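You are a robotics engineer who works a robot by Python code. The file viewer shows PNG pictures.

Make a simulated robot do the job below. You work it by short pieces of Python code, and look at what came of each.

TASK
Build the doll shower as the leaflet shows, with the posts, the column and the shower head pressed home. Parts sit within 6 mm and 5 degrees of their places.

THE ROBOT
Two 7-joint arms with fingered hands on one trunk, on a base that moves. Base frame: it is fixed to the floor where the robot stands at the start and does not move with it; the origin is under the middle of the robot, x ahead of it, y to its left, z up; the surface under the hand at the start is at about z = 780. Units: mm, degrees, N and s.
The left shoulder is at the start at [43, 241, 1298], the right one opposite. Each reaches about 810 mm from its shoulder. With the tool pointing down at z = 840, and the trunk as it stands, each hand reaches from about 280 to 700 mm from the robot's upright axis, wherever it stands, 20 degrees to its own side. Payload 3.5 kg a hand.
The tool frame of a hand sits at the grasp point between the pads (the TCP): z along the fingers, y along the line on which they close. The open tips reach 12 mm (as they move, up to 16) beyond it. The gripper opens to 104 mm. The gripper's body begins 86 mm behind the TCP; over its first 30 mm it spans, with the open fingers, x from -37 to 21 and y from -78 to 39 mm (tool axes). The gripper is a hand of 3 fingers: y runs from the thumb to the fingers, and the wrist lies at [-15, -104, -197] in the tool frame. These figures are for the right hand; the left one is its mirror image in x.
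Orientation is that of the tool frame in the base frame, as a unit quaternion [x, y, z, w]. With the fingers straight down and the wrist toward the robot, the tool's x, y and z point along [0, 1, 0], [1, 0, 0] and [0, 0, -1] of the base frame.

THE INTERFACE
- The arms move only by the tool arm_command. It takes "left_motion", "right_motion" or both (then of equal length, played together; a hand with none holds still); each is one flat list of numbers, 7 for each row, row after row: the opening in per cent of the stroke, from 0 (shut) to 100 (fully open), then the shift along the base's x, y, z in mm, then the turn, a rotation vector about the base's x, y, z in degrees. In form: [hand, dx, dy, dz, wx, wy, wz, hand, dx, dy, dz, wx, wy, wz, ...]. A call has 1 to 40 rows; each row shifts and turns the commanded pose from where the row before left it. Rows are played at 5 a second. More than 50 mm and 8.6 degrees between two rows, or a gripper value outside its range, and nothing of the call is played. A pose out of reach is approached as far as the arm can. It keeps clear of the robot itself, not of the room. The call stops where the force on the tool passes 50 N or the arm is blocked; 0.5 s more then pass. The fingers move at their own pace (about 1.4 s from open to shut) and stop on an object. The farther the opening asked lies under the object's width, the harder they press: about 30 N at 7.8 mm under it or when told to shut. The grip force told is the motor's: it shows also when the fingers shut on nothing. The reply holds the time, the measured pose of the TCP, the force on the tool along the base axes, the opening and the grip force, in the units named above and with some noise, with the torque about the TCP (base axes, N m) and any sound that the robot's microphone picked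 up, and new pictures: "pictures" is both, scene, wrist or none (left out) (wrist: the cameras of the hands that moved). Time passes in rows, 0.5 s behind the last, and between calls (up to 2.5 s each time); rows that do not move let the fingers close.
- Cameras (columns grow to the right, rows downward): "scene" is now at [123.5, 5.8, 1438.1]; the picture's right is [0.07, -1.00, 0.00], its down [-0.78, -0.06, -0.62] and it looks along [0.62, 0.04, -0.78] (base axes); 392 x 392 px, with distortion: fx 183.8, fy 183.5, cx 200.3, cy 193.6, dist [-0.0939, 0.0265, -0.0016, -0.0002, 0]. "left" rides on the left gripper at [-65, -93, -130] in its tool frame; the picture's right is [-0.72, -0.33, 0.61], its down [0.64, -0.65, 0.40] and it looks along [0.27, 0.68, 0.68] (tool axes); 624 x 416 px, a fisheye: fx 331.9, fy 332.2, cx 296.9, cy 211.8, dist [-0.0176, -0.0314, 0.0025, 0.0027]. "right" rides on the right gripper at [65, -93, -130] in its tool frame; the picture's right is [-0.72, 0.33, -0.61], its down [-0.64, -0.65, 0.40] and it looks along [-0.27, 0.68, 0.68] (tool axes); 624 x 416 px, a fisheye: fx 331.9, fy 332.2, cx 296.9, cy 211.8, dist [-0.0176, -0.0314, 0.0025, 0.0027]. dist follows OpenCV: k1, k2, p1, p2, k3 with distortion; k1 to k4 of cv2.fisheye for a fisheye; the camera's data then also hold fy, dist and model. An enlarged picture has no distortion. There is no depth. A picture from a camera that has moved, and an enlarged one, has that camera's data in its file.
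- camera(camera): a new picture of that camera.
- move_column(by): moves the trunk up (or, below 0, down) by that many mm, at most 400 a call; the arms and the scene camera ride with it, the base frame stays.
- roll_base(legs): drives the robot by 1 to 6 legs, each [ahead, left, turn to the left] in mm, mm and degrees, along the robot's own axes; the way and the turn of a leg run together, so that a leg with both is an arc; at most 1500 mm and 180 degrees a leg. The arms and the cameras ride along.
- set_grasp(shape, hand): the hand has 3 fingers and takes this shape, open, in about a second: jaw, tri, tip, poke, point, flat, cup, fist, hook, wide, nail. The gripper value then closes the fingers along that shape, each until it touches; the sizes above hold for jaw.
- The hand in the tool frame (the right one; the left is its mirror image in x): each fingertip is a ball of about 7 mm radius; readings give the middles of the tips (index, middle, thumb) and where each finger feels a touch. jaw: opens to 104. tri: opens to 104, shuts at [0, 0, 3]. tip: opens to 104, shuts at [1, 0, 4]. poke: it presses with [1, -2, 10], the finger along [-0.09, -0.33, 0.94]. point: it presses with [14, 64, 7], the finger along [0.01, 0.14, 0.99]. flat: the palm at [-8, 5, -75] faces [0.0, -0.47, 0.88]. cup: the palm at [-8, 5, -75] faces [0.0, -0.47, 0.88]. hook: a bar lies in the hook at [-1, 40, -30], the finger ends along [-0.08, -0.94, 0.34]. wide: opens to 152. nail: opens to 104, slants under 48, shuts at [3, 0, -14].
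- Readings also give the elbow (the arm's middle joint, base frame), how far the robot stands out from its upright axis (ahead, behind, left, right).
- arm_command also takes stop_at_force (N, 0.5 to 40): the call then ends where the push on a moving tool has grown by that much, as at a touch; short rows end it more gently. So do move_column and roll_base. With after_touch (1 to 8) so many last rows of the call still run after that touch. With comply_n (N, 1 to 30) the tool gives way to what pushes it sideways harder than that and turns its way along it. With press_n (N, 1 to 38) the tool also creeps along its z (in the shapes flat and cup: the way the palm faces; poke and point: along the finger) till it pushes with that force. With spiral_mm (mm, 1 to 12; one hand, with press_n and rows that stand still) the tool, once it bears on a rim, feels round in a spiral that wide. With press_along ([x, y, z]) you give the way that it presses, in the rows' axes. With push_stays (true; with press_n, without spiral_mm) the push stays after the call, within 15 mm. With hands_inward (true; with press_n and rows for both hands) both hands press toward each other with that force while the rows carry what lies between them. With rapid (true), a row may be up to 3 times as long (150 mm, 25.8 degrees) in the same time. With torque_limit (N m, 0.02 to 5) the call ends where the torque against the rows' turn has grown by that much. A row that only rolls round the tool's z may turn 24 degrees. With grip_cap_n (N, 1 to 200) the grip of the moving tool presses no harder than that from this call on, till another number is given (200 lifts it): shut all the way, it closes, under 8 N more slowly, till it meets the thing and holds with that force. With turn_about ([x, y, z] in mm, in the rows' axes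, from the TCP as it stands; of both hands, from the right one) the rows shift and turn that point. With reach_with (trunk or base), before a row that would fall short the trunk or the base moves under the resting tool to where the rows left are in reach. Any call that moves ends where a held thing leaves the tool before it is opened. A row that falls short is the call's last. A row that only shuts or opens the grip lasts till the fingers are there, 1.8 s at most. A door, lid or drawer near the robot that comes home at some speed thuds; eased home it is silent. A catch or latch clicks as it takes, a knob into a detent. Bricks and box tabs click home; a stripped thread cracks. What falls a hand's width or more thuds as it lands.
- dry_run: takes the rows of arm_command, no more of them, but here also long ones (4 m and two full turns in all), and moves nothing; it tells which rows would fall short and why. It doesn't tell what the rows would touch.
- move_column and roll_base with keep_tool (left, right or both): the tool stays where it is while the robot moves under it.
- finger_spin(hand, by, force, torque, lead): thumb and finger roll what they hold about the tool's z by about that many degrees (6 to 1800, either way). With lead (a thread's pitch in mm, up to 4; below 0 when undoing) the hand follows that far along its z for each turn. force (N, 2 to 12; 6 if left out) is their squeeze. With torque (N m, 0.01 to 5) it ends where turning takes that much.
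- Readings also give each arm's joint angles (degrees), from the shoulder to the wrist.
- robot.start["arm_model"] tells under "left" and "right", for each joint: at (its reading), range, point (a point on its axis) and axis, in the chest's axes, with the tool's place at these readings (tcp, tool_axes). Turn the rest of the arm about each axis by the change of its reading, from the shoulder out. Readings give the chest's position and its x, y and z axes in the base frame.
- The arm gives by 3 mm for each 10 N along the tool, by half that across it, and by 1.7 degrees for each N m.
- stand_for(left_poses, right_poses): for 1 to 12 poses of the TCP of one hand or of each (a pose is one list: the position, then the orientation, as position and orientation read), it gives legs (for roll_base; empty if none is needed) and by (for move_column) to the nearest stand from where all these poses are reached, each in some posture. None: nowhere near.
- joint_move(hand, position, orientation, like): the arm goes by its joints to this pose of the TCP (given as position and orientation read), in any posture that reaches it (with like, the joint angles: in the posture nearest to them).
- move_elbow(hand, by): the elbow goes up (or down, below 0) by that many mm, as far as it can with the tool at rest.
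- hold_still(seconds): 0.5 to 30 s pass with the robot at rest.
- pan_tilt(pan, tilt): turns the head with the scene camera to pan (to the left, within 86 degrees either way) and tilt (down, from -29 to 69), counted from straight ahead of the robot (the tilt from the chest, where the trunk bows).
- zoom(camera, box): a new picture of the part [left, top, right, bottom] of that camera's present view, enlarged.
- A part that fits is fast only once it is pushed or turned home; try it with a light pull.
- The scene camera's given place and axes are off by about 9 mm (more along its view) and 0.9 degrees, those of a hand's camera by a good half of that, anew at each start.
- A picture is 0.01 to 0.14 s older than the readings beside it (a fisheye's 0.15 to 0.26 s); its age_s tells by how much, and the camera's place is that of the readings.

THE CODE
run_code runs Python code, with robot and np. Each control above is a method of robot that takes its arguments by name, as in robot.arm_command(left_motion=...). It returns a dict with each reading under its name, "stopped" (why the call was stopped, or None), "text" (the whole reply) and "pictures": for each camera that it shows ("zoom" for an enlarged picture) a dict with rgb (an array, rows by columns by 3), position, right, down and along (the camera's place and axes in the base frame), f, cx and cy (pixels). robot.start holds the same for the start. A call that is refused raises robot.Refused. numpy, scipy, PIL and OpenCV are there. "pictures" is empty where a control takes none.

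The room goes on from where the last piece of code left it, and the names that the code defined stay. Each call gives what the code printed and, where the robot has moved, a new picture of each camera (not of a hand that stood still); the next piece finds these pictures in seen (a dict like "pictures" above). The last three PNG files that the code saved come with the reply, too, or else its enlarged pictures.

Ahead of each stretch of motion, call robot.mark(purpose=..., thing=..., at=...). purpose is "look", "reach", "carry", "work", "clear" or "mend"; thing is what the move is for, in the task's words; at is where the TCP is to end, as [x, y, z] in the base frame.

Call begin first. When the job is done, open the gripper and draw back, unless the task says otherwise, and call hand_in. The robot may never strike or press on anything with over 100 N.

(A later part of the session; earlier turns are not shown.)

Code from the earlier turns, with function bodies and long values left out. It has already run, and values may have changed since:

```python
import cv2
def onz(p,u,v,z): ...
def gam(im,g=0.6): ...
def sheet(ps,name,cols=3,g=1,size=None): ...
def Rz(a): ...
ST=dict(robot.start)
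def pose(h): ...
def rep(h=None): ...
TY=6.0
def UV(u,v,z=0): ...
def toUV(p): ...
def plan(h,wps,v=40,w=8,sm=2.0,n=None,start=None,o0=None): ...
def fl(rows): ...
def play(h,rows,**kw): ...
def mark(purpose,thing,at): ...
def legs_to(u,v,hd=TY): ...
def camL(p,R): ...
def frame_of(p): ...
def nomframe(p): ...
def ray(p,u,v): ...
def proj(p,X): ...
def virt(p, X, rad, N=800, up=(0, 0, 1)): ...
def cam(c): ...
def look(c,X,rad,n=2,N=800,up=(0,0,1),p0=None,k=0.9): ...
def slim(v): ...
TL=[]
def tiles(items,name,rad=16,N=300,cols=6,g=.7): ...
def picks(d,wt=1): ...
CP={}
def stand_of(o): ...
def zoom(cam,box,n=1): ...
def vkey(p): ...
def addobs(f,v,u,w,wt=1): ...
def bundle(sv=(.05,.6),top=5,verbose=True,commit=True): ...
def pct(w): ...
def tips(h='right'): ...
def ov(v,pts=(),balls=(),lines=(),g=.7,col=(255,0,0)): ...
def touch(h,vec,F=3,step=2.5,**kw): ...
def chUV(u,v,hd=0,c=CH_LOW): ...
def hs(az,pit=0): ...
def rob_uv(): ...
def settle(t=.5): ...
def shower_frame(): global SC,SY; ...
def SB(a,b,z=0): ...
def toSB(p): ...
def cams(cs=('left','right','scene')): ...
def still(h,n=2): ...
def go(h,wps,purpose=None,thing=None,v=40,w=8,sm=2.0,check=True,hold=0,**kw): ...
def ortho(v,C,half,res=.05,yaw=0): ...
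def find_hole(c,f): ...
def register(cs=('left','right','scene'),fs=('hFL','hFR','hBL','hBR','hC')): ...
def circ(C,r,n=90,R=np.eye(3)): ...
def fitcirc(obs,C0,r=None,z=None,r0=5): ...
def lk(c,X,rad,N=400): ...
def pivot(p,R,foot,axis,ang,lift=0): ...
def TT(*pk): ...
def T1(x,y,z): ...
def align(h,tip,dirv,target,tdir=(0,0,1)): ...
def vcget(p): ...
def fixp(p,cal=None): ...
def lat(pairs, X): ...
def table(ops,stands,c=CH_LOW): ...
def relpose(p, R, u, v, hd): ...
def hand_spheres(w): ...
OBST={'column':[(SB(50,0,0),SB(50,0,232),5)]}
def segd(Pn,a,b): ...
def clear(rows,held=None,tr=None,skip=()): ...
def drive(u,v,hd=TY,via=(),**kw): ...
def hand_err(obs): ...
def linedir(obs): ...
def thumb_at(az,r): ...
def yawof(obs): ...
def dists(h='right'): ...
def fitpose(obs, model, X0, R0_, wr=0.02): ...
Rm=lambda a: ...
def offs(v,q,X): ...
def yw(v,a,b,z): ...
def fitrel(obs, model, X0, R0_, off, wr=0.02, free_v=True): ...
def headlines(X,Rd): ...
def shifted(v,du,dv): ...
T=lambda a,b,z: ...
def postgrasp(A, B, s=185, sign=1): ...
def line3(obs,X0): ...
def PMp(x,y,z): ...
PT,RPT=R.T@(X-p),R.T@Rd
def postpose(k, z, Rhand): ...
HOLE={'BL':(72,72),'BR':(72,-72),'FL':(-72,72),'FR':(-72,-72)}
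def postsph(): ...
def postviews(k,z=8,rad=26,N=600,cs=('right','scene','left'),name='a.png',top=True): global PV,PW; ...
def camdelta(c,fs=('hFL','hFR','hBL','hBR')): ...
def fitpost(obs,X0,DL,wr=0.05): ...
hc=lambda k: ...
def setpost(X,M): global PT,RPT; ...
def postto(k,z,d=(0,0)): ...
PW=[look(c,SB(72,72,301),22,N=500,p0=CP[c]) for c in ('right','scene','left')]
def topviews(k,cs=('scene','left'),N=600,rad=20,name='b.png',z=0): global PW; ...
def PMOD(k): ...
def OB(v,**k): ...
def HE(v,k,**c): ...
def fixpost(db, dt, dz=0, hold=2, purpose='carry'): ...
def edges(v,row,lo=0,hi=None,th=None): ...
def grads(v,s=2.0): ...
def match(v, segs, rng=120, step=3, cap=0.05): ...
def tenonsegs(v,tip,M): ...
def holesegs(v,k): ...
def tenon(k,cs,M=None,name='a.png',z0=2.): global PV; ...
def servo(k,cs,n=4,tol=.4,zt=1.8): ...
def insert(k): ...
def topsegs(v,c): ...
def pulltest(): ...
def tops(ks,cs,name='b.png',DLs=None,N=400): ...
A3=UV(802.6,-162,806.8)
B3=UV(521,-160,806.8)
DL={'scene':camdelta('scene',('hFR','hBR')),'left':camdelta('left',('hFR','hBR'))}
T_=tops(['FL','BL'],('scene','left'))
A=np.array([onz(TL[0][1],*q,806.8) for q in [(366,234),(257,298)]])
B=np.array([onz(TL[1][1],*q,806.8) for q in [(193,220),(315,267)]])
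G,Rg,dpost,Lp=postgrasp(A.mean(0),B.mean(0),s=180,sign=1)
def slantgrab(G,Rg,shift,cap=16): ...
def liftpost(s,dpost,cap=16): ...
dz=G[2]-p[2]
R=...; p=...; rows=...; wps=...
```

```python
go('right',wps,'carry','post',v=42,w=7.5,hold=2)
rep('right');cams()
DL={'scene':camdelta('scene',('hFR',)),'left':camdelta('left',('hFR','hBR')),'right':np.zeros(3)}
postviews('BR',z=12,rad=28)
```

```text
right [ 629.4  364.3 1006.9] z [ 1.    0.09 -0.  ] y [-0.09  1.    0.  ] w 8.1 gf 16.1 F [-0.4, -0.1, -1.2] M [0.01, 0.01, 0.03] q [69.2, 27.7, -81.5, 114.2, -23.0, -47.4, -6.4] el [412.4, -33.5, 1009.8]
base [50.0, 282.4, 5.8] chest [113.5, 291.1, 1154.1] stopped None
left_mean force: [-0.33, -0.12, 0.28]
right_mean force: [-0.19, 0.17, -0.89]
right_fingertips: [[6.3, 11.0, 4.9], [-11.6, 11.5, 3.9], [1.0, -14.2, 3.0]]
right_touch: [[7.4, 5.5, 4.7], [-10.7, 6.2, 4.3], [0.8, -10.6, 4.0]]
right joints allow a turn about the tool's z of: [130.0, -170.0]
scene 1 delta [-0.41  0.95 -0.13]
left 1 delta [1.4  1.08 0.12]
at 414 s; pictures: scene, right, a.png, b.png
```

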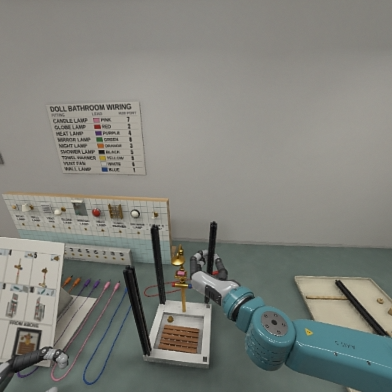

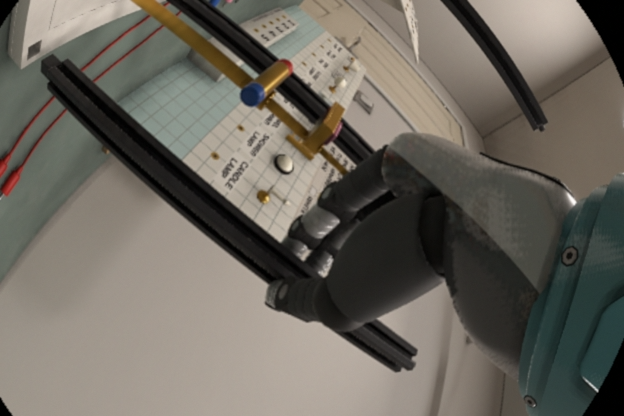

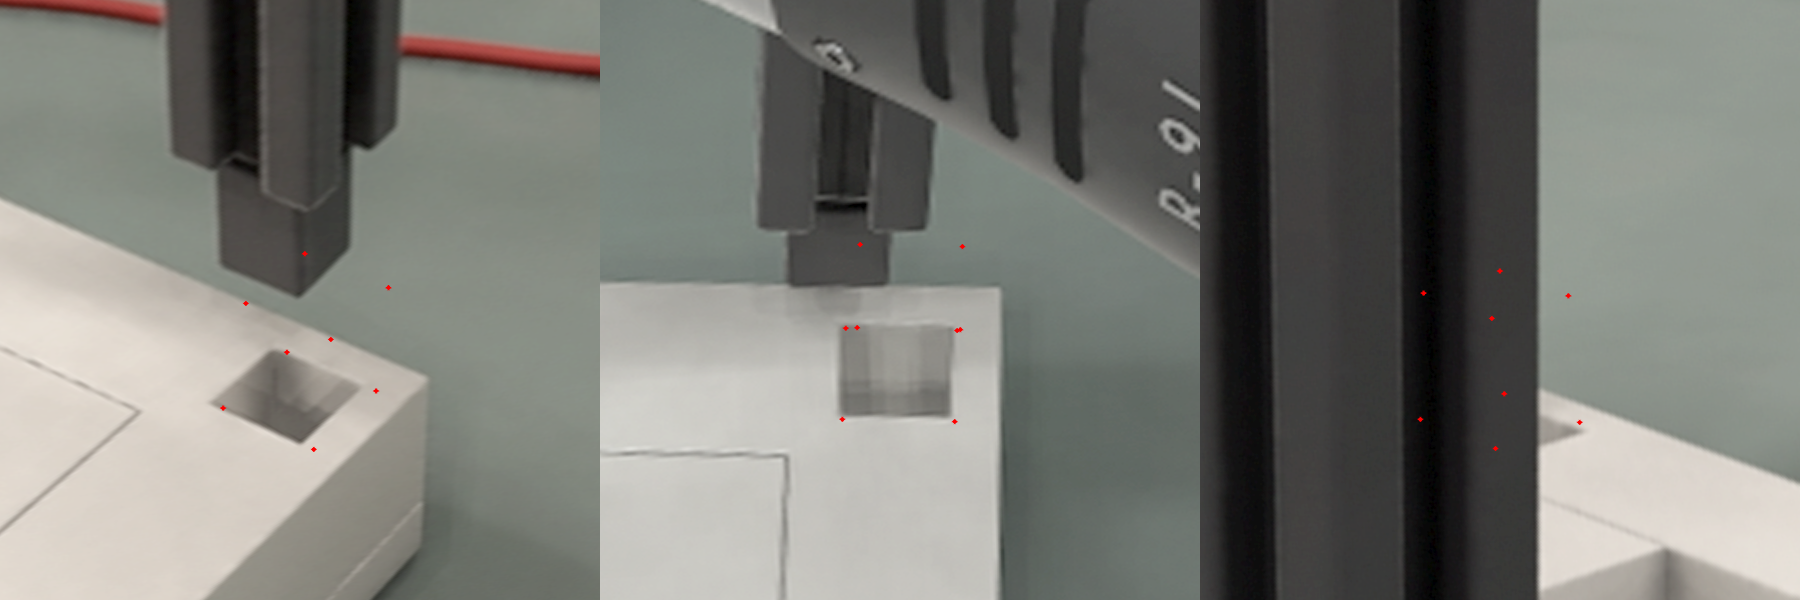

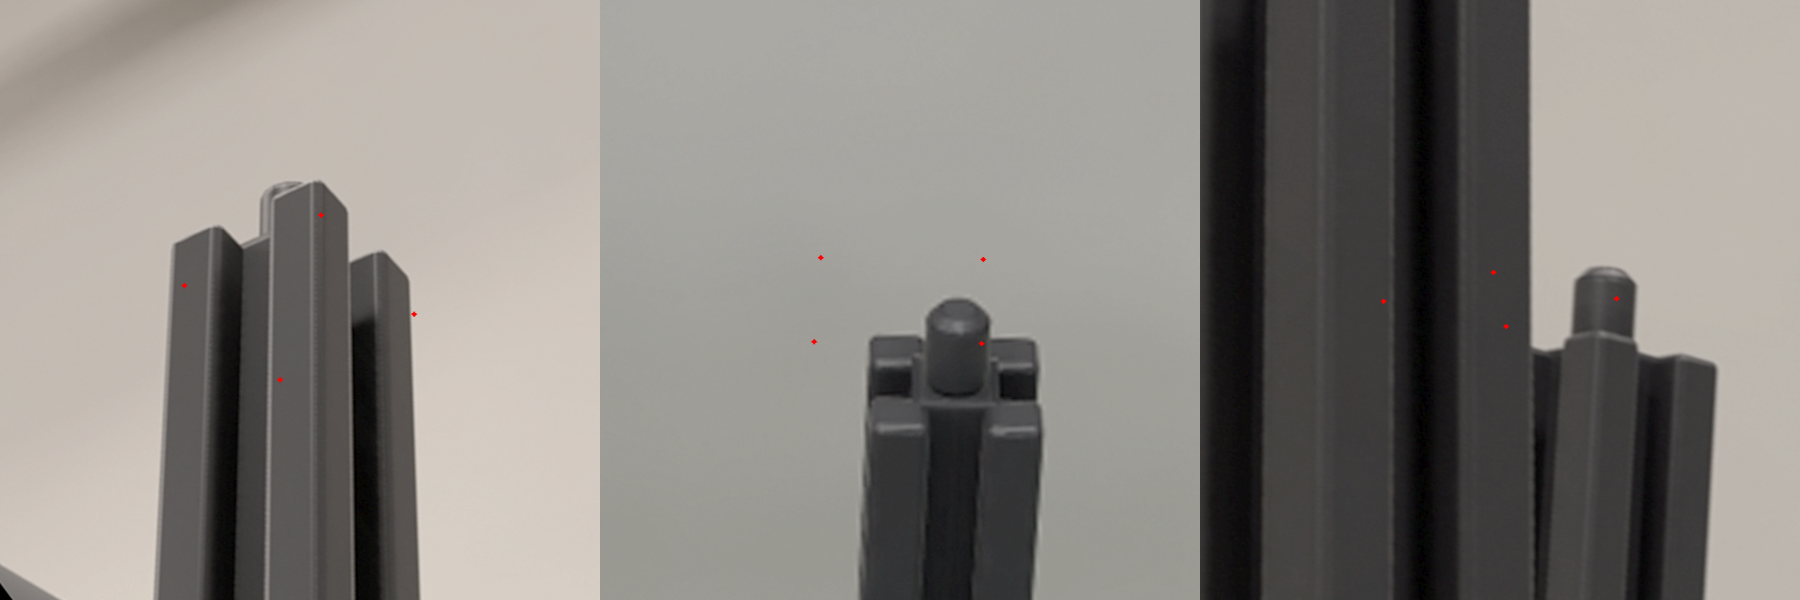

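```python
DL['right']=HE(PV[0],'BR',FL=(208,403),BL=(274,349),BR=(361,386),FR=(301,443));DL['scene']=HE(PV[1],'BR',BL=(238,323),BR=(353,324),FR=(351,417),FL=(239,416));print(DL)
obs=OB(PV[0],tFL=(219,264),tFR=(298,298),tBR=(350,248),sFL=(172,153),sFR=(305,211),sBR=(398,121))+OB(PV[1],tFL=(188,286),tFR=(287,286),sFL=(157,229),sFR=(328,230))+OB(PW[0],TFL=(174,244),TFR=(319,179),TBR=(409,280))+OB(PW[1],TFL=(270,432),TFR=(440,436),TBL=(269,337),TBR=(438,340),pC=(358,314))+OB(PW[2],TFL=(403,331),TFR=(517,365),pC=(405,272))
X,M=fitpost(obs,SB(72,-72,27),DL);setpost(X,M)
Pf,Rf=postto('BR',16.7)
go('right',[(Pf+[0,0,5],Rf,0,6),(Pf,Rf,0,4)],'carry','post',w=2,hold=2,sm=1)
if servo('BR',('right','scene')):
    insert('BR');rep('right');cams()
    postviews('BR',z=6,rad=18,N=500,top=False,name='c.png',cs=('right','scene'))
```

```text
{'scene': array([-0.16, -0.42, -0.42]), 'left': array([1.4 , 1.08, 0.12]), 'right': array([ 0.51, -1.27, -0.19])}
tenon tip [ 80.   -66.24   9.09] top [ 65.13 -77.93 307.49] rot [ 2.2  -2.88  1.66] res [-0.2  0.1  0.1  0.2  0.3 -0.   0.1  0.3  0.3  0.1 -0.3  0.8 -0.3 -0.3  0.  -0.1  0.2 -0.3 -0.5 -0.1  0.1  1.  -0.2  1.  -0.2  0.8  0.2 -0.4 -0.3 -0.3  0.3
 -0.1 -0.6  0.1 -0.  -0.6  0.8 -0.3  0.9 -0.5  1.2 -0.7]
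tip-hole [-1.63 -6.84  3.7 ] res [-0.   0.   0.  -0.1] [('right', [-1.2, -0.6], 0.41, 0.81), ('scene', [-0.6, -0.3], 0.35, 0.51)]
tip-hole [ 2.76  0.72 -1.34] res [-0.   0.1  0.  -0.1] [('right', [-1.7, -1.8], 0.49, 0.89), ('scene', [-0.7, -0.3], 0.59, 0.56)]
tip-hole [-2.11 -0.04  4.17] res [-0.1  0.1  0.  -0.1] [('right', [-1.5, -1.3], 0.78, 0.79), ('scene', [-0.5, 0.6], 0.45, 0.51)]
tip-hole [-0.62  0.2   2.37] res [ 0.1 -0.1 -0.1  0.2] [('right', [-0.1, -2.1], 0.74, 0.89), ('scene', [-0.6, -0.4], 0.64, 0.49)]
at 418 s; pictures: scene, right, a.png, b.png
```

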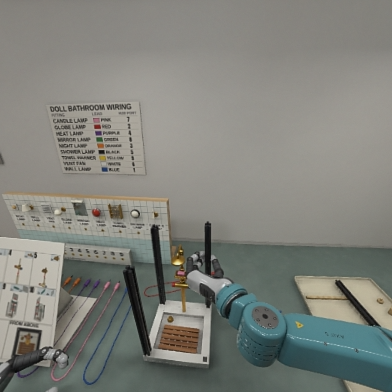

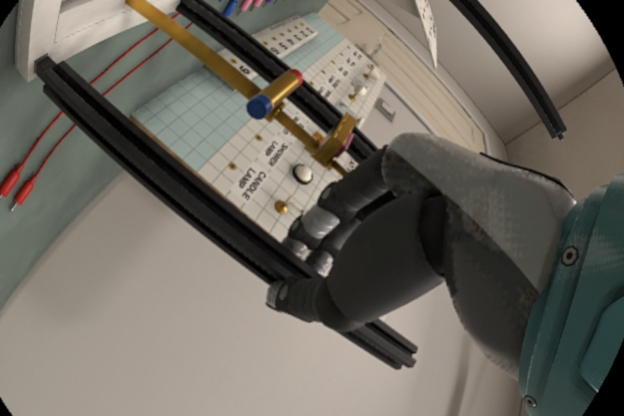

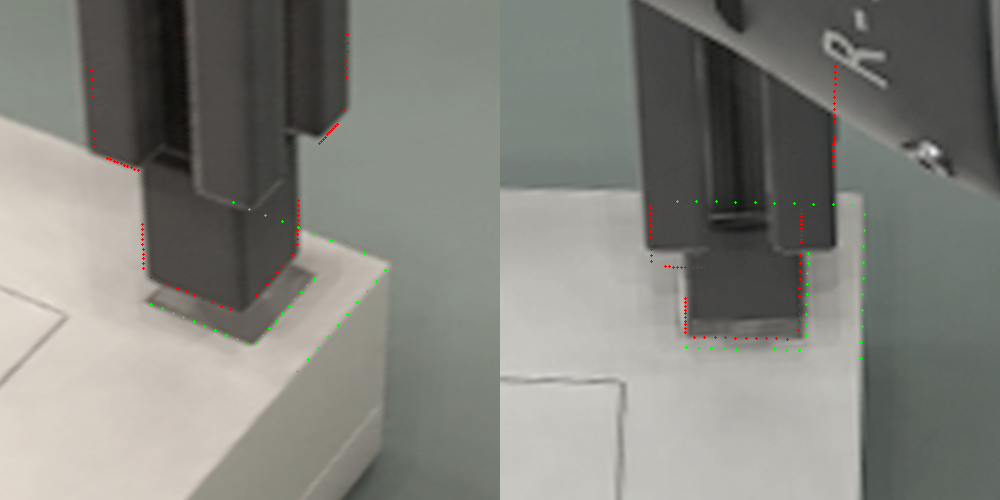

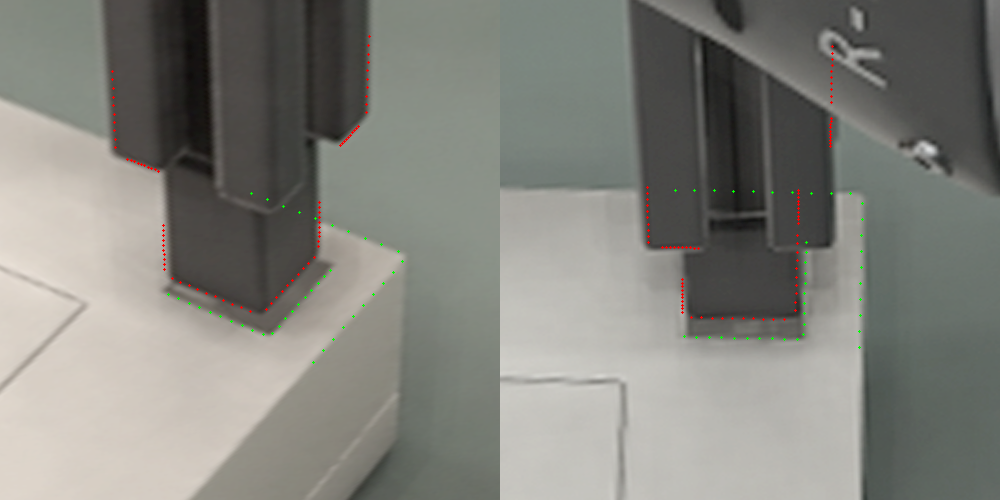

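```python
if servo('BR',('right','scene'),n=3,tol=.45):
    insert('BR');rep('right');cams()
    postviews('BR',z=6,rad=18,N=500,top=False,name='c.png',cs=('right','scene'))
```

```text
tip-hole [-0.39  0.03  2.48] res [-0.1  0.1  0.  -0.1] [('right', [-0.5, -1.7], 0.75, 0.89), ('scene', [-0.6, 1.1], 0.4, 0.5)]
STOPPED: stopped in row 5 (right hand): the force on the tool changed by as much as was asked; the commanded pose now lies on the row's line, as far along as the tool got
sank 7.0 [0.3, -0.5, -3.1]
right [632.4 371.6 992.5] z [ 1.    0.05 -0.05] y [-0.06  1.   -0.04] w 8.2 gf 16.1 F [0.3, -0.5, -3.1] M [-0.04, 0.04, 0.05] q [71.0, 25.1, -83.2, 112.3, -17.9, -51.0, -8.8] el [418.3, -23.0, 1014.6]
base [50.0, 282.4, 5.8] chest [113.7, 291.1, 1154.0] stopped stopped in row 5 (right hand): the force on the tool changed by as much as was asked; the commanded pose now lies on the row's line, as far along as the tool got
right_fingertips: [[7.9, 10.4, 4.8], [-11.6, 11.5, 3.9], [1.4, -14.6, 3.0]]
right_touch: [[6.8, 5.8, 5.1], [-10.9, 5.5, 4.3], [0.8, -9.9, 3.1]]
right joints allow a turn about the tool's z of: [120.0, -170.0]
stopped in row 5 (right hand): the force on the tool changed by as much as was asked; the commanded pose now lies on the row's line, as far along as the tool got
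at 419 s; pictures: scene, right, a.png, c.png
```

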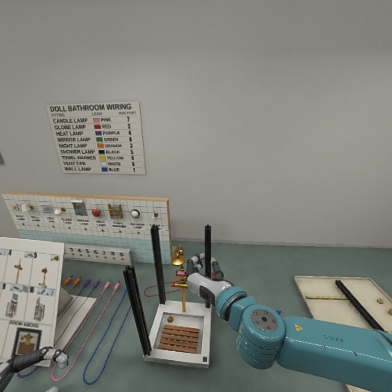

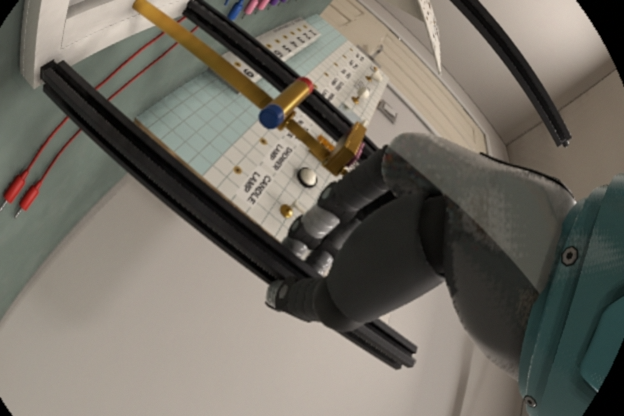

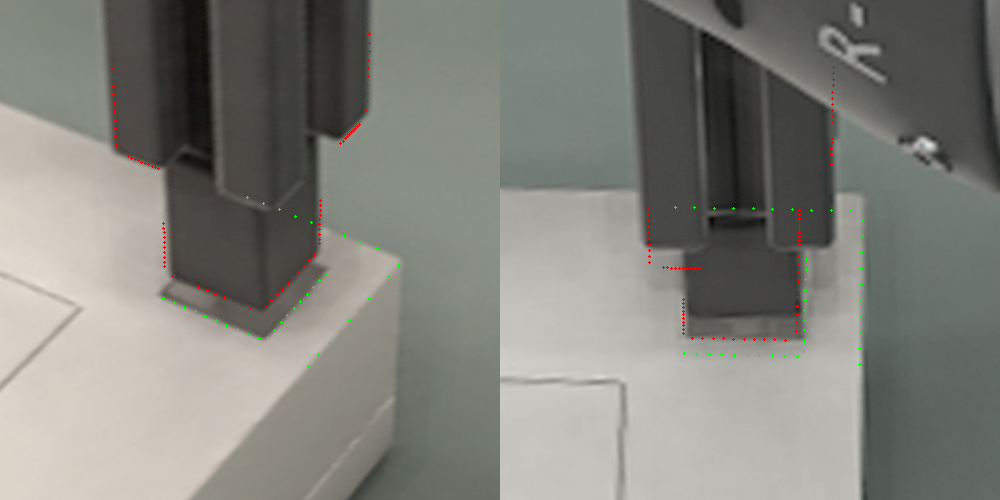

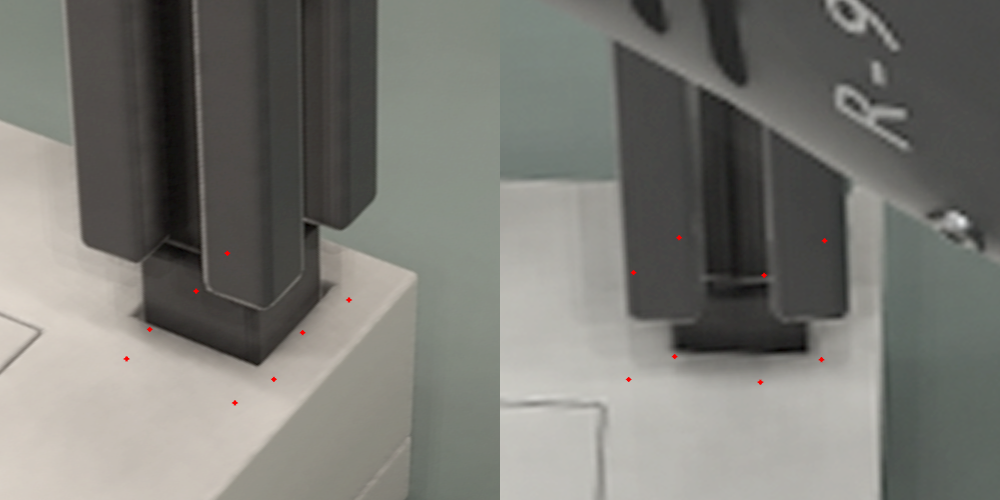

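```python
fixpost(np.zeros(3),Rz(SY)@[-0.5,-9.5,0],0,0,'work')
p,R=pose('right');f0=ST['right_wrist_force'][2];mark('work','post',p+[0,0,-8])
r=touch('right',[0,0,-30],F=20-f0,step=3);print('pressed',p[2]-pose('right')[0][2],ST['right_wrist_force'],[l for l in ST['text'].split('\n') if 'heard' in l])
pulltest();rep('right');cams()
postviews('BR',z=6,rad=18,N=500,top=False,name='a.png',cs=('right','scene'))
DL={'scene':camdelta('scene',('hFR',)),'left':camdelta('left',('hFR',))}
v=PV[0];v2=look('right',SB(72,-72,6),21,N=500,p0=CP['right']);h,_=match(v2,holesegs(v2,'BR')[2:],40,2);s=v2['f']/np.linalg.norm(SB(72,-72,0)-v2['position']);DL['right']=-(v2['right']*h[0]+v2['down']*h[1])/s;print(DL)
T_=tops(['BR'],('right','scene','left'))
```

```text
pressed 16.600000000000023 [-1.8, 0.4, 18.3] ['heard: snap']
pull -2.2
relaxed [-0.1, 0.3, -3.0]
right [631.6 367.4 979.6] z [ 1.    0.06 -0.05] y [-0.06  1.   -0.01] w 8.3 gf 16.2 F [-0.1, 0.3, -3.0] M [0.07, 0.02, 0.02] q [67.0, 26.1, -81.8, 111.8, -22.8, -48.4, -6.3] el [406.9, -27.1, 1000.3]
base [50.0, 282.4, 5.8] chest [113.7, 291.8, 1153.1] stopped None
left_mean force: [-0.44, -0.43, -0.05]
right_mean force: [-0.53, 0.6, -2.82]
right_fingertips: [[6.4, 10.4, 4.3], [-10.1, 9.9, 3.1], [-5.0, -15.0, 3.0]]
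right_touch: [[7.1, 5.9, 6.6], [-9.5, 5.9, 4.3], [-6.0, -10.1, 2.6]]
right joints allow a turn about the tool's z of: [120.0, -170.0]
scene 1 delta [-0.35  0.93 -0.1 ]
left 1 delta [1.35 0.93 0.32]
{'scene': array([-0.35,  0.93, -0.1 ]), 'left': array([1.35, 0.93, 0.32]), 'right': array([ 3.16, -1.96,  1.97])}
BR top off [ 5.22 -1.59  0.  ] [('right', np.float64(5.7), 0.8), ('scene', np.float64(-0.3), 0.71), ('left', np.float64(-1.2), 0.74)]
at 425 s; pictures: scene, right, a.png, b.png
```

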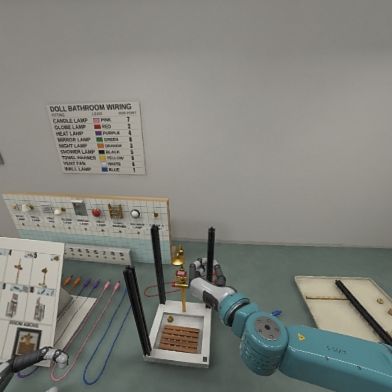

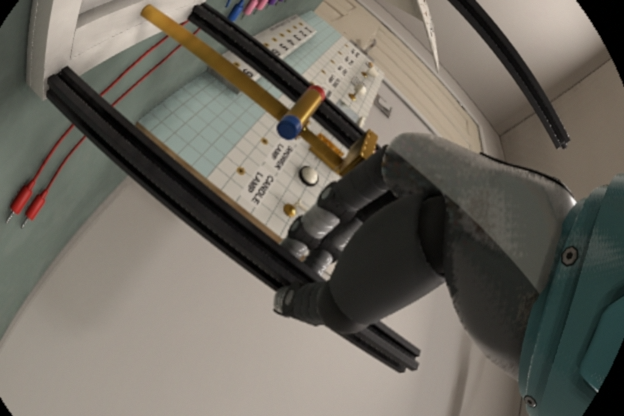

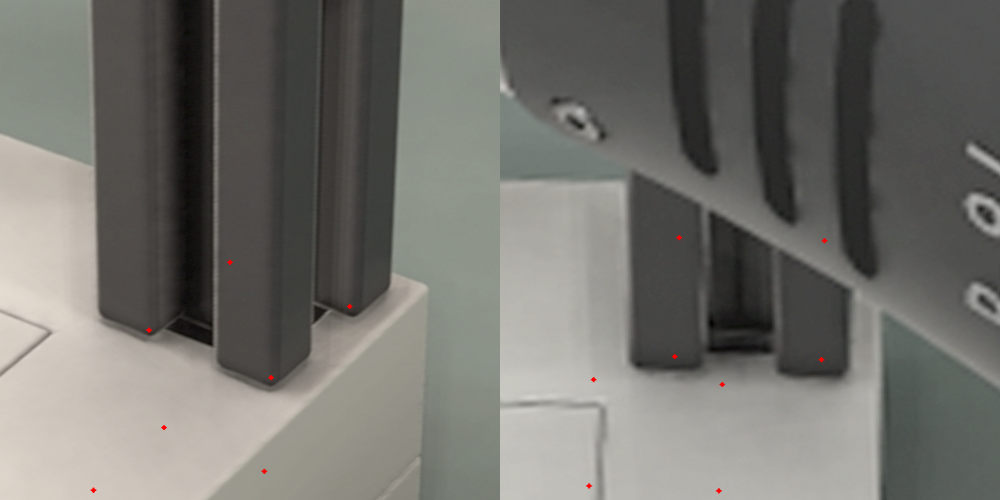

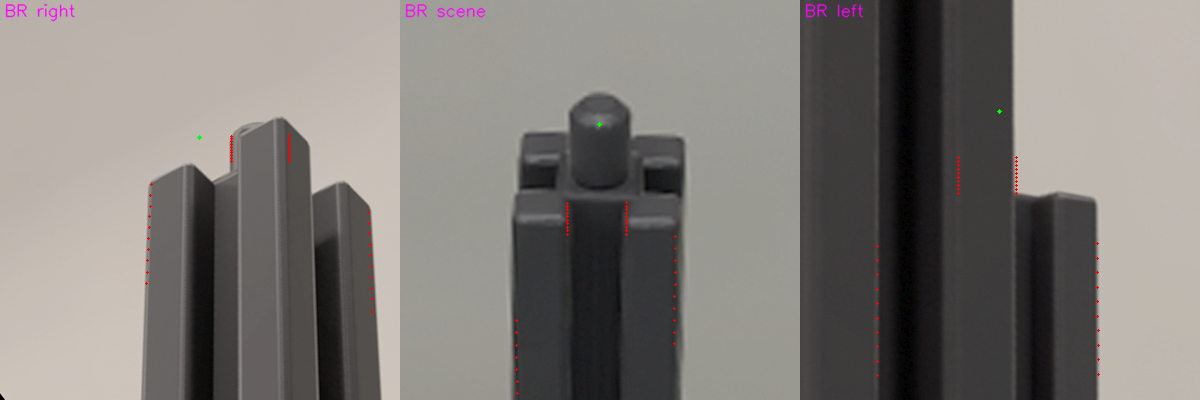

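```python
fixpost(np.zeros(3),Rz(SY)@[-3.3,0,0],-1.5,1,'work')
p,R=pose('right');mark('clear','post',p+Rz(SY)@[-45,-60,0])
play('right',[[pct(30),0,0,0,0,0,0]])
OBST['posts']=[(SB(*HOLE[k],0),SB(*HOLE[k],290),11) for k in ('BL','FL','BR')]
A4=UV(513,-194.5,806.8);B4=UV(795,-197,806.8)
G,Rg,dpost,_=postgrasp(A4,B4,s=180,sign=-1)
wps=[(p+Rz(SY)@[-32,-2,2],R,pct(30),14),(p+Rz(SY)@[-45,-70,5],hs(SY+172,160),pct(30),30),(UV(630,90,950),hs(TY+110,105)),(UV(675,-110,890),hs(TY+35,90)),(G+[0,0,52],Rg,pct(28),25),(G+[0,0,34],Rg,pct(27),15)]
rows=plan('right',wps,v=42,w=8);print(len(rows),dists(),clear(rows))
go('right',wps,'reach','post',v=42,w=8,hold=2)
rep('right');cams()
DL={'scene':camdelta('scene',('hFR',)),'left':camdelta('left',('hFR',))}
T_=tops(['FL','BL','BR'],('scene','left'))
tiles([(A4,'right'),(B4,'right')],'a.png',rad=26,N=520,cols=2)
```

```text
32 [371. 362. 349. 330. 310. 300. 298. 299. 301. 306. 312. 319. 328. 339. 350. 359. 364. 368. 374. 382. 392. 403. 416. 430. 445. 462. 482. 503. 524. 540. 546.
 547.] {'column': (1.8, 0), 'rack': (213.2, 30), 'posts': (1.2, 0), 'z>810': (14.6, 31)}
right [ 710.4 -122.7  837.6] z [-0.01 -0.   -1.  ] y [ 0.1 -1.   0. ] w 27.8 gf 0.2 F [-0.4, -0.1, -0.2] M [-0.02, -0.02, 0.03] q [66.2, 29.1, -33.7, 52.1, 6.3, -99.3, 89.4] el [409.1, -52.0, 1019.7]
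base [50.0, 282.4, 5.8] chest [113.4, 291.8, 1153.2] stopped None
left_mean force: [0.29, -0.16, 0.41]
right_mean force: [0.31, -0.07, -0.09]
right_fingertips: [[5.7, 20.9, 3.4], [-10.7, 20.7, 5.0], [0.2, -21.0, 2.7]]
right joints allow a turn about the tool's z of: [20.0, -130.0]
scene 1 delta [-0.38  0.97 -0.11]
left 1 delta [1.3  0.99 0.14]
FL top off [-1.38  0.79  0.  ] [('scene', np.float64(-1.4), 0.85), ('left', np.float64(0.3), 0.96)]
BL top off [-2.39  0.08  0.  ] [('scene', np.float64(-1.0), 0.68), ('left', np.float64(1.0), 0.93)]
BR top off [0.79 0.36 0.  ] [('scene', np.float64(-0.3), 0.71), ('left', np.float64(-0.8), 0.81)]
at 434 s; pictures: scene, right, b.png, a.png
```

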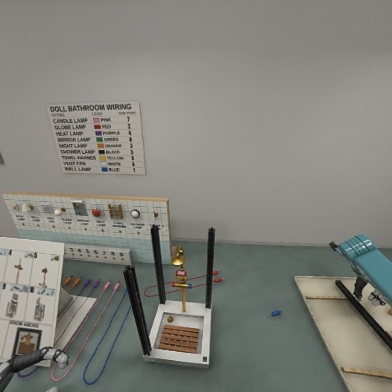

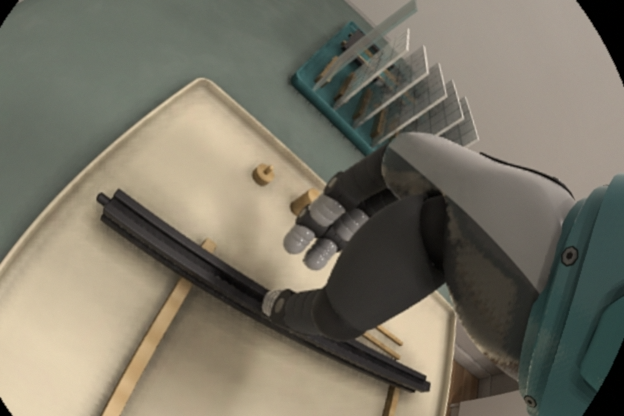

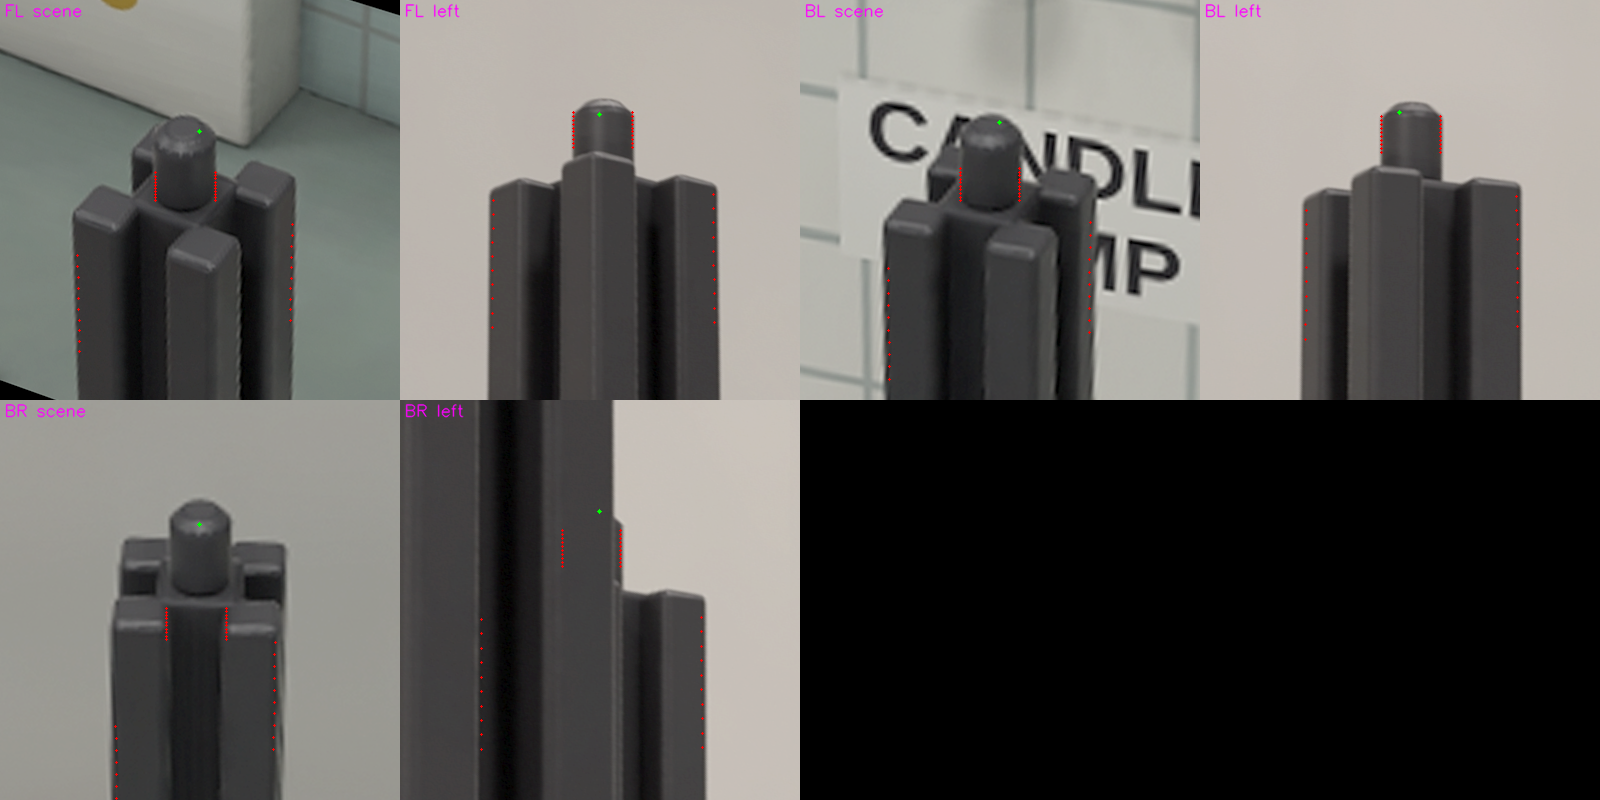

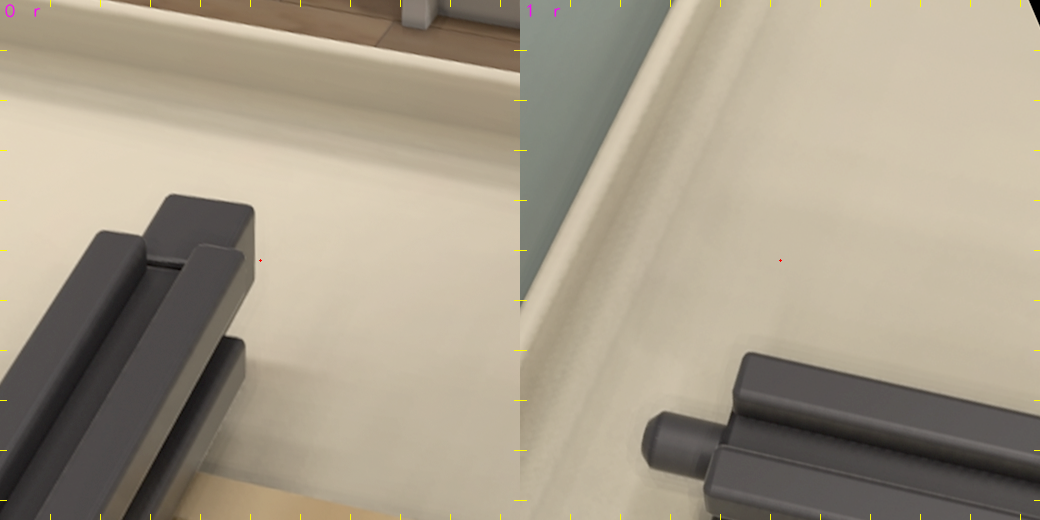

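```python
A=np.array([onz(TL[0][1],*q,806.8) for q in [(100,230),(245,251)]]);B=np.array([onz(TL[1][1],*q,806.8) for q in [(226,351),(185,487)]])
print([toUV(x) for x in [*A,*B]])
G,Rg,dpost,Lp=postgrasp(A.mean(0),B.mean(0),s=172,sign=-1);print(toUV(G),Lp)
go('right',[(G+[0,0,20],Rg,pct(27),12),(G+[0,0,14],Rg,pct(27),10)],'reach','post',sm=1)
p,R=pose('right');d=G-p;mark('reach','post',G)
r=play('right',[[pct(27),d[0],d[1],d[2]/4,0,0,0]]+[[pct(27),0,0,d[2]/4,0,0,0]]*3,stop_at_force=3)
print(toUV(pose('right')[0]),ST['right_wrist_force'],ST.get('right_touch'))
if pose('right')[0][2]<G[2]+2.5:
    liftpost(172,dpost);p,R=pose('right')
    Pf,Rf=postpose('FR',27,hs(SY+90,0))
    wps=[(p+[-5,5,45],R,0,25),(UV(690,-50,975),hs(TY+25,50)),(UV(630,140,1020),hs(TY+62,12)),(Pf+Rz(SY)@[15,-40,16],hs(SY+85,0)),(Pf+[0,0,8],Rf,0,25),(Pf,Rf,0,12)]
    rows=plan('right',wps,v=42,w=7);print(len(rows),dists(),clear(rows,held=postsph()))
    print(robot.dry_run(right_motion=fl(rows))['text'])
```

```text
[array([ 513.5 , -211.69,  806.8 ]), array([ 512.  , -196.45,  806.8 ]), array([ 794.51, -185.95,  806.8 ]), array([ 793.06, -170.97,  806.8 ])]
[ 686.53 -188.23  802.6 ] 282.20165651791876
[ 687.05 -187.64  803.2 ] [0.3, 0.0, 0.4] None
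right [ 702.2 -115.3  838.2] z [ 0.    0.01 -1.  ] y [ 0.19 -0.98 -0.01] w 12.0 gf 16.0 F [-0.1, -0.5, -1.5] M [-0.01, 0.0, 0.0] q [62.2, 32.7, -34.3, 62.1, 9.6, -100.5, 87.9] el [395.8, -69.7, 1006.1]
base [50.0, 282.4, 5.8] chest [113.4, 291.7, 1153.3] stopped None
right_fingertips: [[5.0, 10.6, 3.4], [-10.5, 11.1, 2.8], [0.0, -14.0, 2.7]]
right_touch: [[5.1, 7.1, 3.5], [-10.8, 5.6, 1.7], [-0.1, -9.4, 1.5]]
right joints allow a turn about the tool's z of: [30.0, -130.0]
24 [525. 519. 505. 481. 455. 430. 407. 386. 368. 350. 334. 320. 310. 303. 300. 300. 298. 294. 290. 290. 294. 300. 305. 307.] {'column': (81.2, 23), 'rack': (228.0, 0), 'posts': (96.4, 18), 'z>810': (-0.4, 23)}
every row is in reach
right fingertips at the last pose, as now bent (base frame): [[501.0, 353.0, 1011.0], [501.0, 352.0, 995.0], [477.0, 349.0, 1006.0]]
at 439 s; pictures: scene, right, a.png
```

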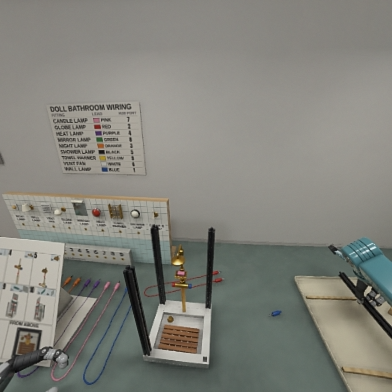

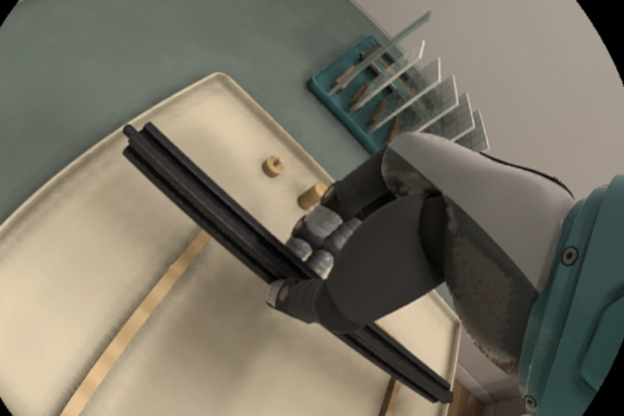

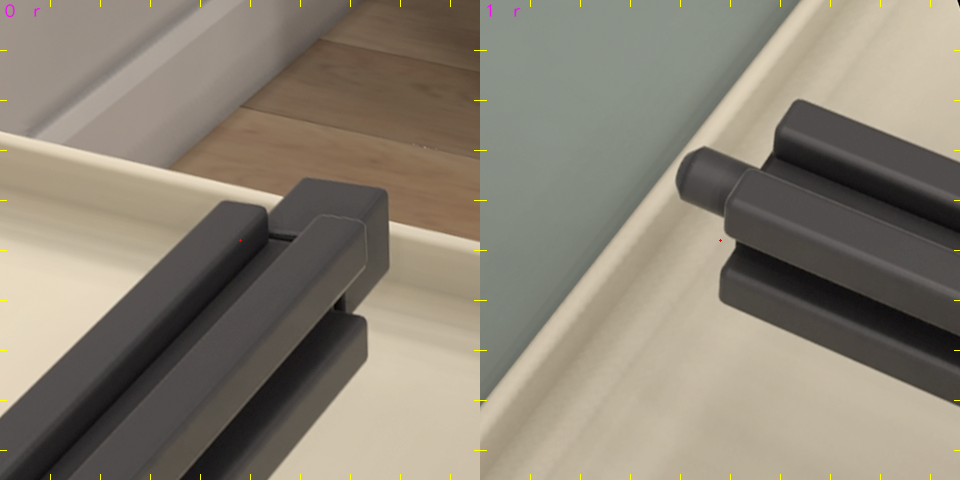

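```python
go('right',wps,'carry','post',v=42,w=7,hold=2)
rep('right');cams()
DL={'scene':camdelta('scene',('hFR',)),'left':camdelta('left',('hFR',)),'right':camdelta('right',('hFR',))}
postviews('FR',z=12,rad=28)
```

```text
right [ 491.1  347.7 1005.7] z [-0.09  1.    0.  ] y [ 1.    0.09 -0.01] w 11.2 gf 15.9 F [0.9, 0.3, 0.4] M [0.01, 0.0, 0.02] q [23.2, 30.6, -37.4, 128.2, 33.6, -25.2, 92.5] el [255.9, -76.9, 891.7]
base [50.0, 282.4, 5.8] chest [113.5, 291.8, 1153.2] stopped None
left_mean force: [-0.52, -0.21, 0.07]
right_mean force: [0.4, -0.46, -0.87]
right_fingertips: [[5.0, 10.6, 3.4], [-11.1, 10.7, 3.5], [0.0, -14.0, 2.7]]
right_touch: [[4.8, 6.8, 2.6], [-10.7, 7.0, 3.1], [0.2, -8.4, 2.9]]
right joints allow a turn about the tool's z of: [170.0, -360.0]
scene 0 delta [0. 0. 0.]
left 1 delta [1.35 1.03 0.16]
right 0 delta [0. 0. 0.]
at 444 s; pictures: scene, right, a.png, b.png
```

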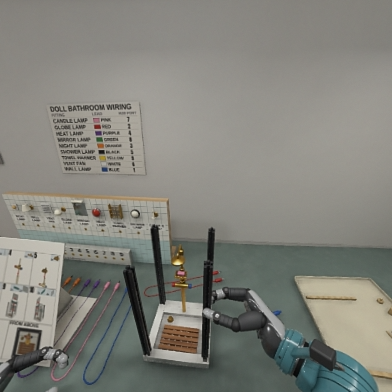

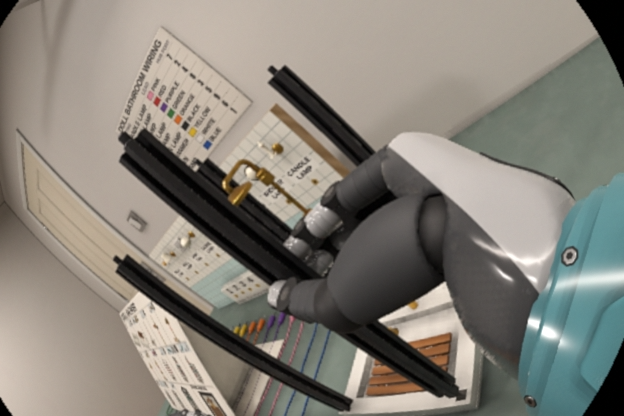

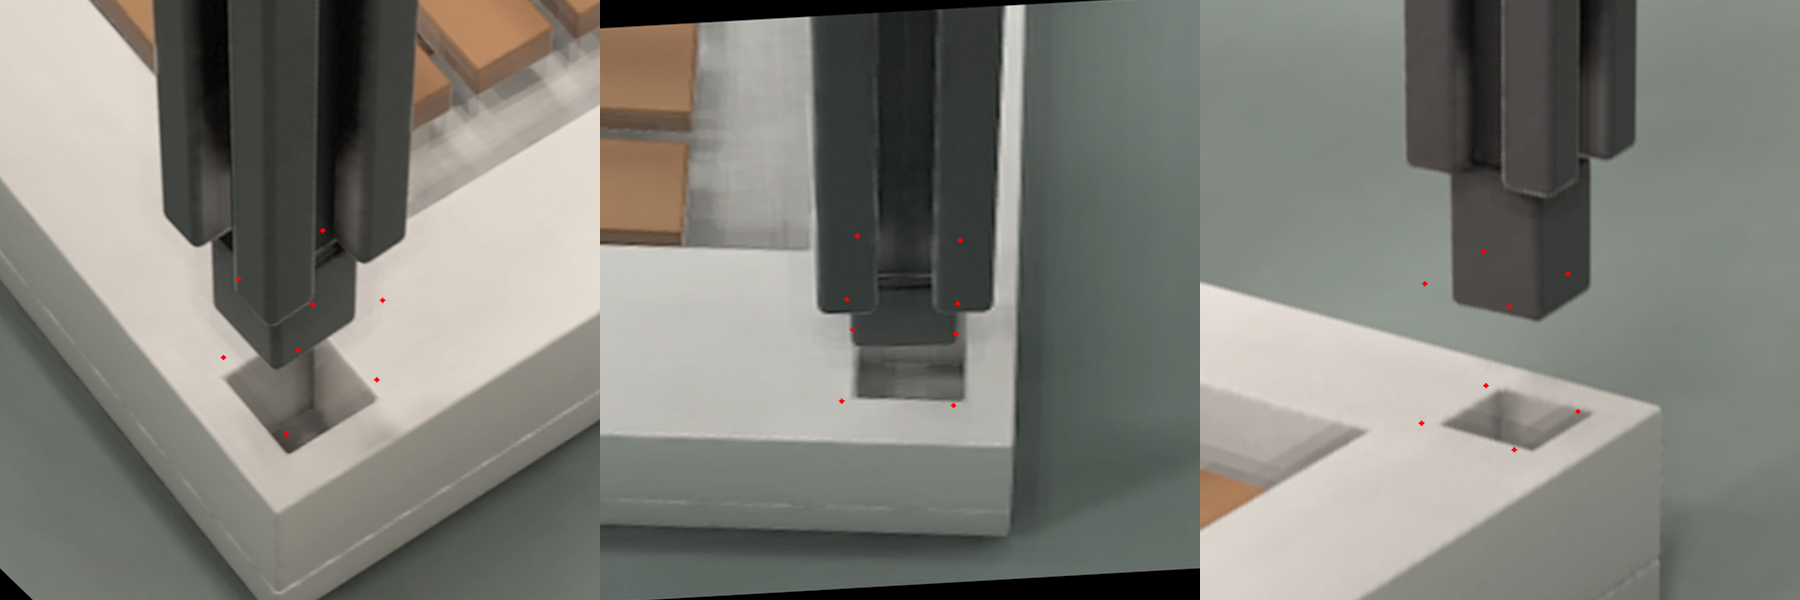

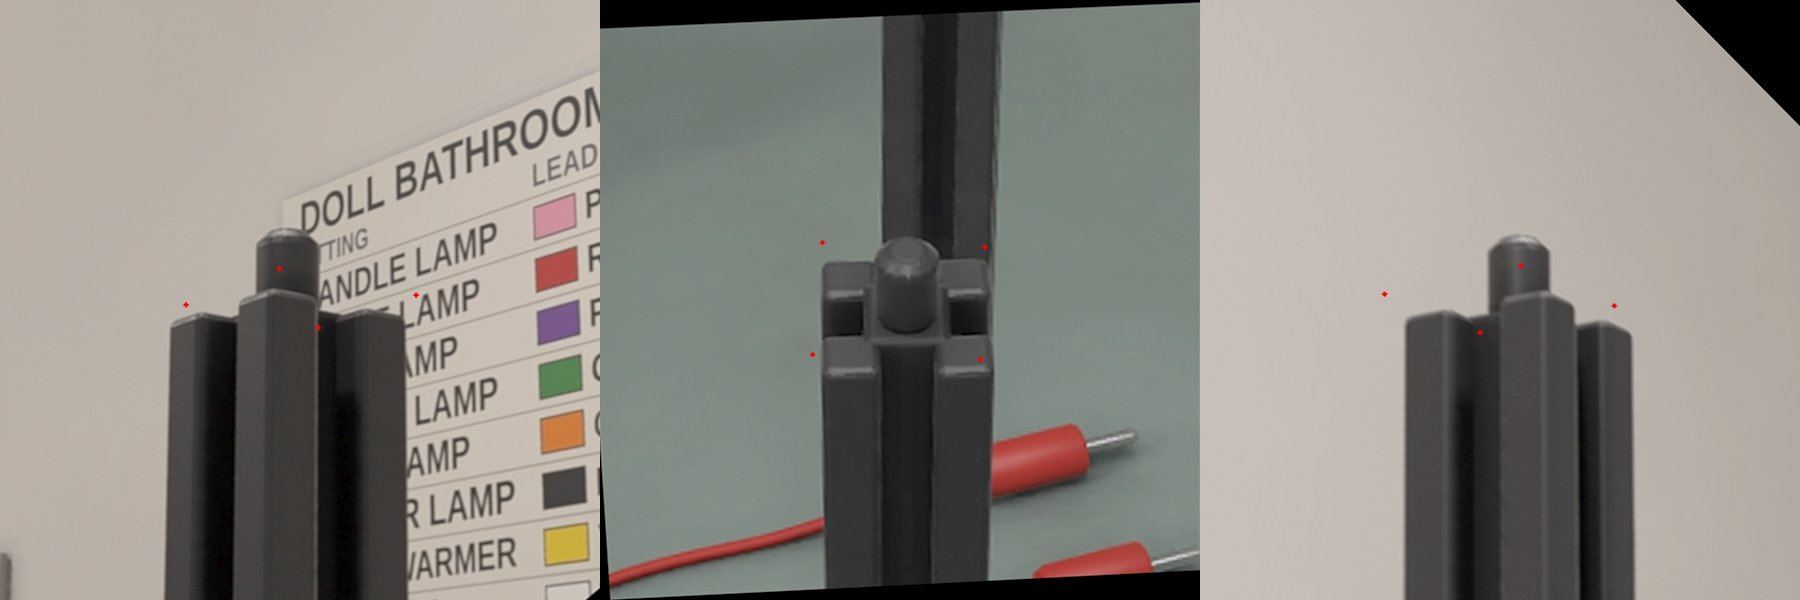

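```python
DL['right']=HE(PV[0],'FR',FL=(224,377),FR=(288,455),BR=(378,398));DL['scene']=HE(PV[1],'FR',FL=(255,398),FR=(364,401));DL['left']=HE(PV[2],'FR',BL=(241,424),BR=(301,389),FR=(392,413),FL=(334,451));print(DL)
obs=OB(PV[0],tFL=(214,303),tFR=(275,371),tBR=(355,316),sFL=(164,213),sFR=(272,326),sBR=(406,233))+OB(PV[1],tFL=(252,345),tFR=(355,346),sFL=(218,311),sFR=(393,312))+OB(PV[2],tBL=(253,300),tFL=(338,322),tFR=(390,286),sBL=(207,163),sFL=(345,198),sFR=(435,145))+OB(PW[0],TFL=(170,323),TFR=(271,289),TBR=(406,317))+OB(PW[1],TFL=(223,377),TFR=(392,377),TBL=(223,262),TBR=(388,259),pC=(307,252))+OB(PW[2],TBL=(206,319),TFL=(344,291),TFR=(432,335))
X,M=fitpost(obs,SB(-72,-72,27),DL);setpost(X,M)
Pf,Rf=postto('FR',16.3)
go('right',[(Pf+[0,0,5],Rf,0,6),(Pf,Rf,0,4)],'carry','post',w=2,hold=2,sm=1)
def insert(k):
    p,R=pose('right');mark('work','post',p+[0,0,-16])
    r=touch('right',[0,0,-18],F=4,step=3)
    dz=p[2]-pose('right')[0][2];print('sank',dz,ST['right_wrist_force'])
    if dz>5.5 and ST['right_wrist_force'][2]<0:
        f0=ST['right_wrist_force'][2]
        r=touch('right',[0,0,-30],F=20-f0,step=3);print('pressed',p[2]-pose('right')[0][2],ST['right_wrist_force'],[l for l in ST['text'].split('\n') if 'heard' in l])
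    return dz
if servo('FR',('right','left'),tol=.42):
    insert('FR');rep('right');cams()
    postviews('FR',z=6,rad=18,N=500,top=False,name='c.png')
```

```text
{'scene': array([-0.47,  1.11, -0.03]), 'left': array([1.12, 1.22, 0.33]), 'right': array([0.73, 1.53, 0.89])}
tenon tip [-73.19 -71.1   13.56] top [-71.81 -71.95 312.55] rot [0.17 0.26 2.73] res [-0.1 -0.2  0.1 -0.1  0.2  0.   0.3 -0.1 -0.2 -0.3 -0.2  0.3 -0.2  0.1 -0.1  0.   0.2  0.1 -0.7 -0.1 -0.2 -0.4  0.1 -0.5  0.3 -0.3  0.2 -0.2  0.4 -0.5 -0.1
 -0.3  0.6  0.6  0.4  0.8 -0.   0.7  0.2 -0.1 -0.4 -0.2  0.3  0.4 -0.4  0.7 -0.1  0.   0.3 -0.2  0.3 -0.1 -0.1 -0.4]
tip-hole [0.52 0.25 2.3 ] res [ 0. -0.  0.  0.] [('right', [0.4, 0.6], 0.84, 0.91), ('left', [1.7, 0.2], 0.81, 0.89)]
tip-hole [0.52 0.4  2.14] res [ 0. -0.  0.  0.] [('right', [0.3, 0.5], 0.84, 0.9), ('left', [1.7, 0.2], 0.81, 0.88)]
tip-hole [-0.48  0.42  2.19] res [-0.  0. -0. -0.] [('right', [-0.5, 1.0], 0.79, 0.85), ('left', [1.7, 0.2], 0.81, 0.87)]
tip-hole [-0.33 -0.79  2.04] res [ 0. -0.  0.  0.] [('right', [0.3, 0.7], 0.61, 0.8), ('left', [1.7, 0.2], 0.79, 0.9)]
at 448 s; pictures: scene, right, a.png, b.png
```

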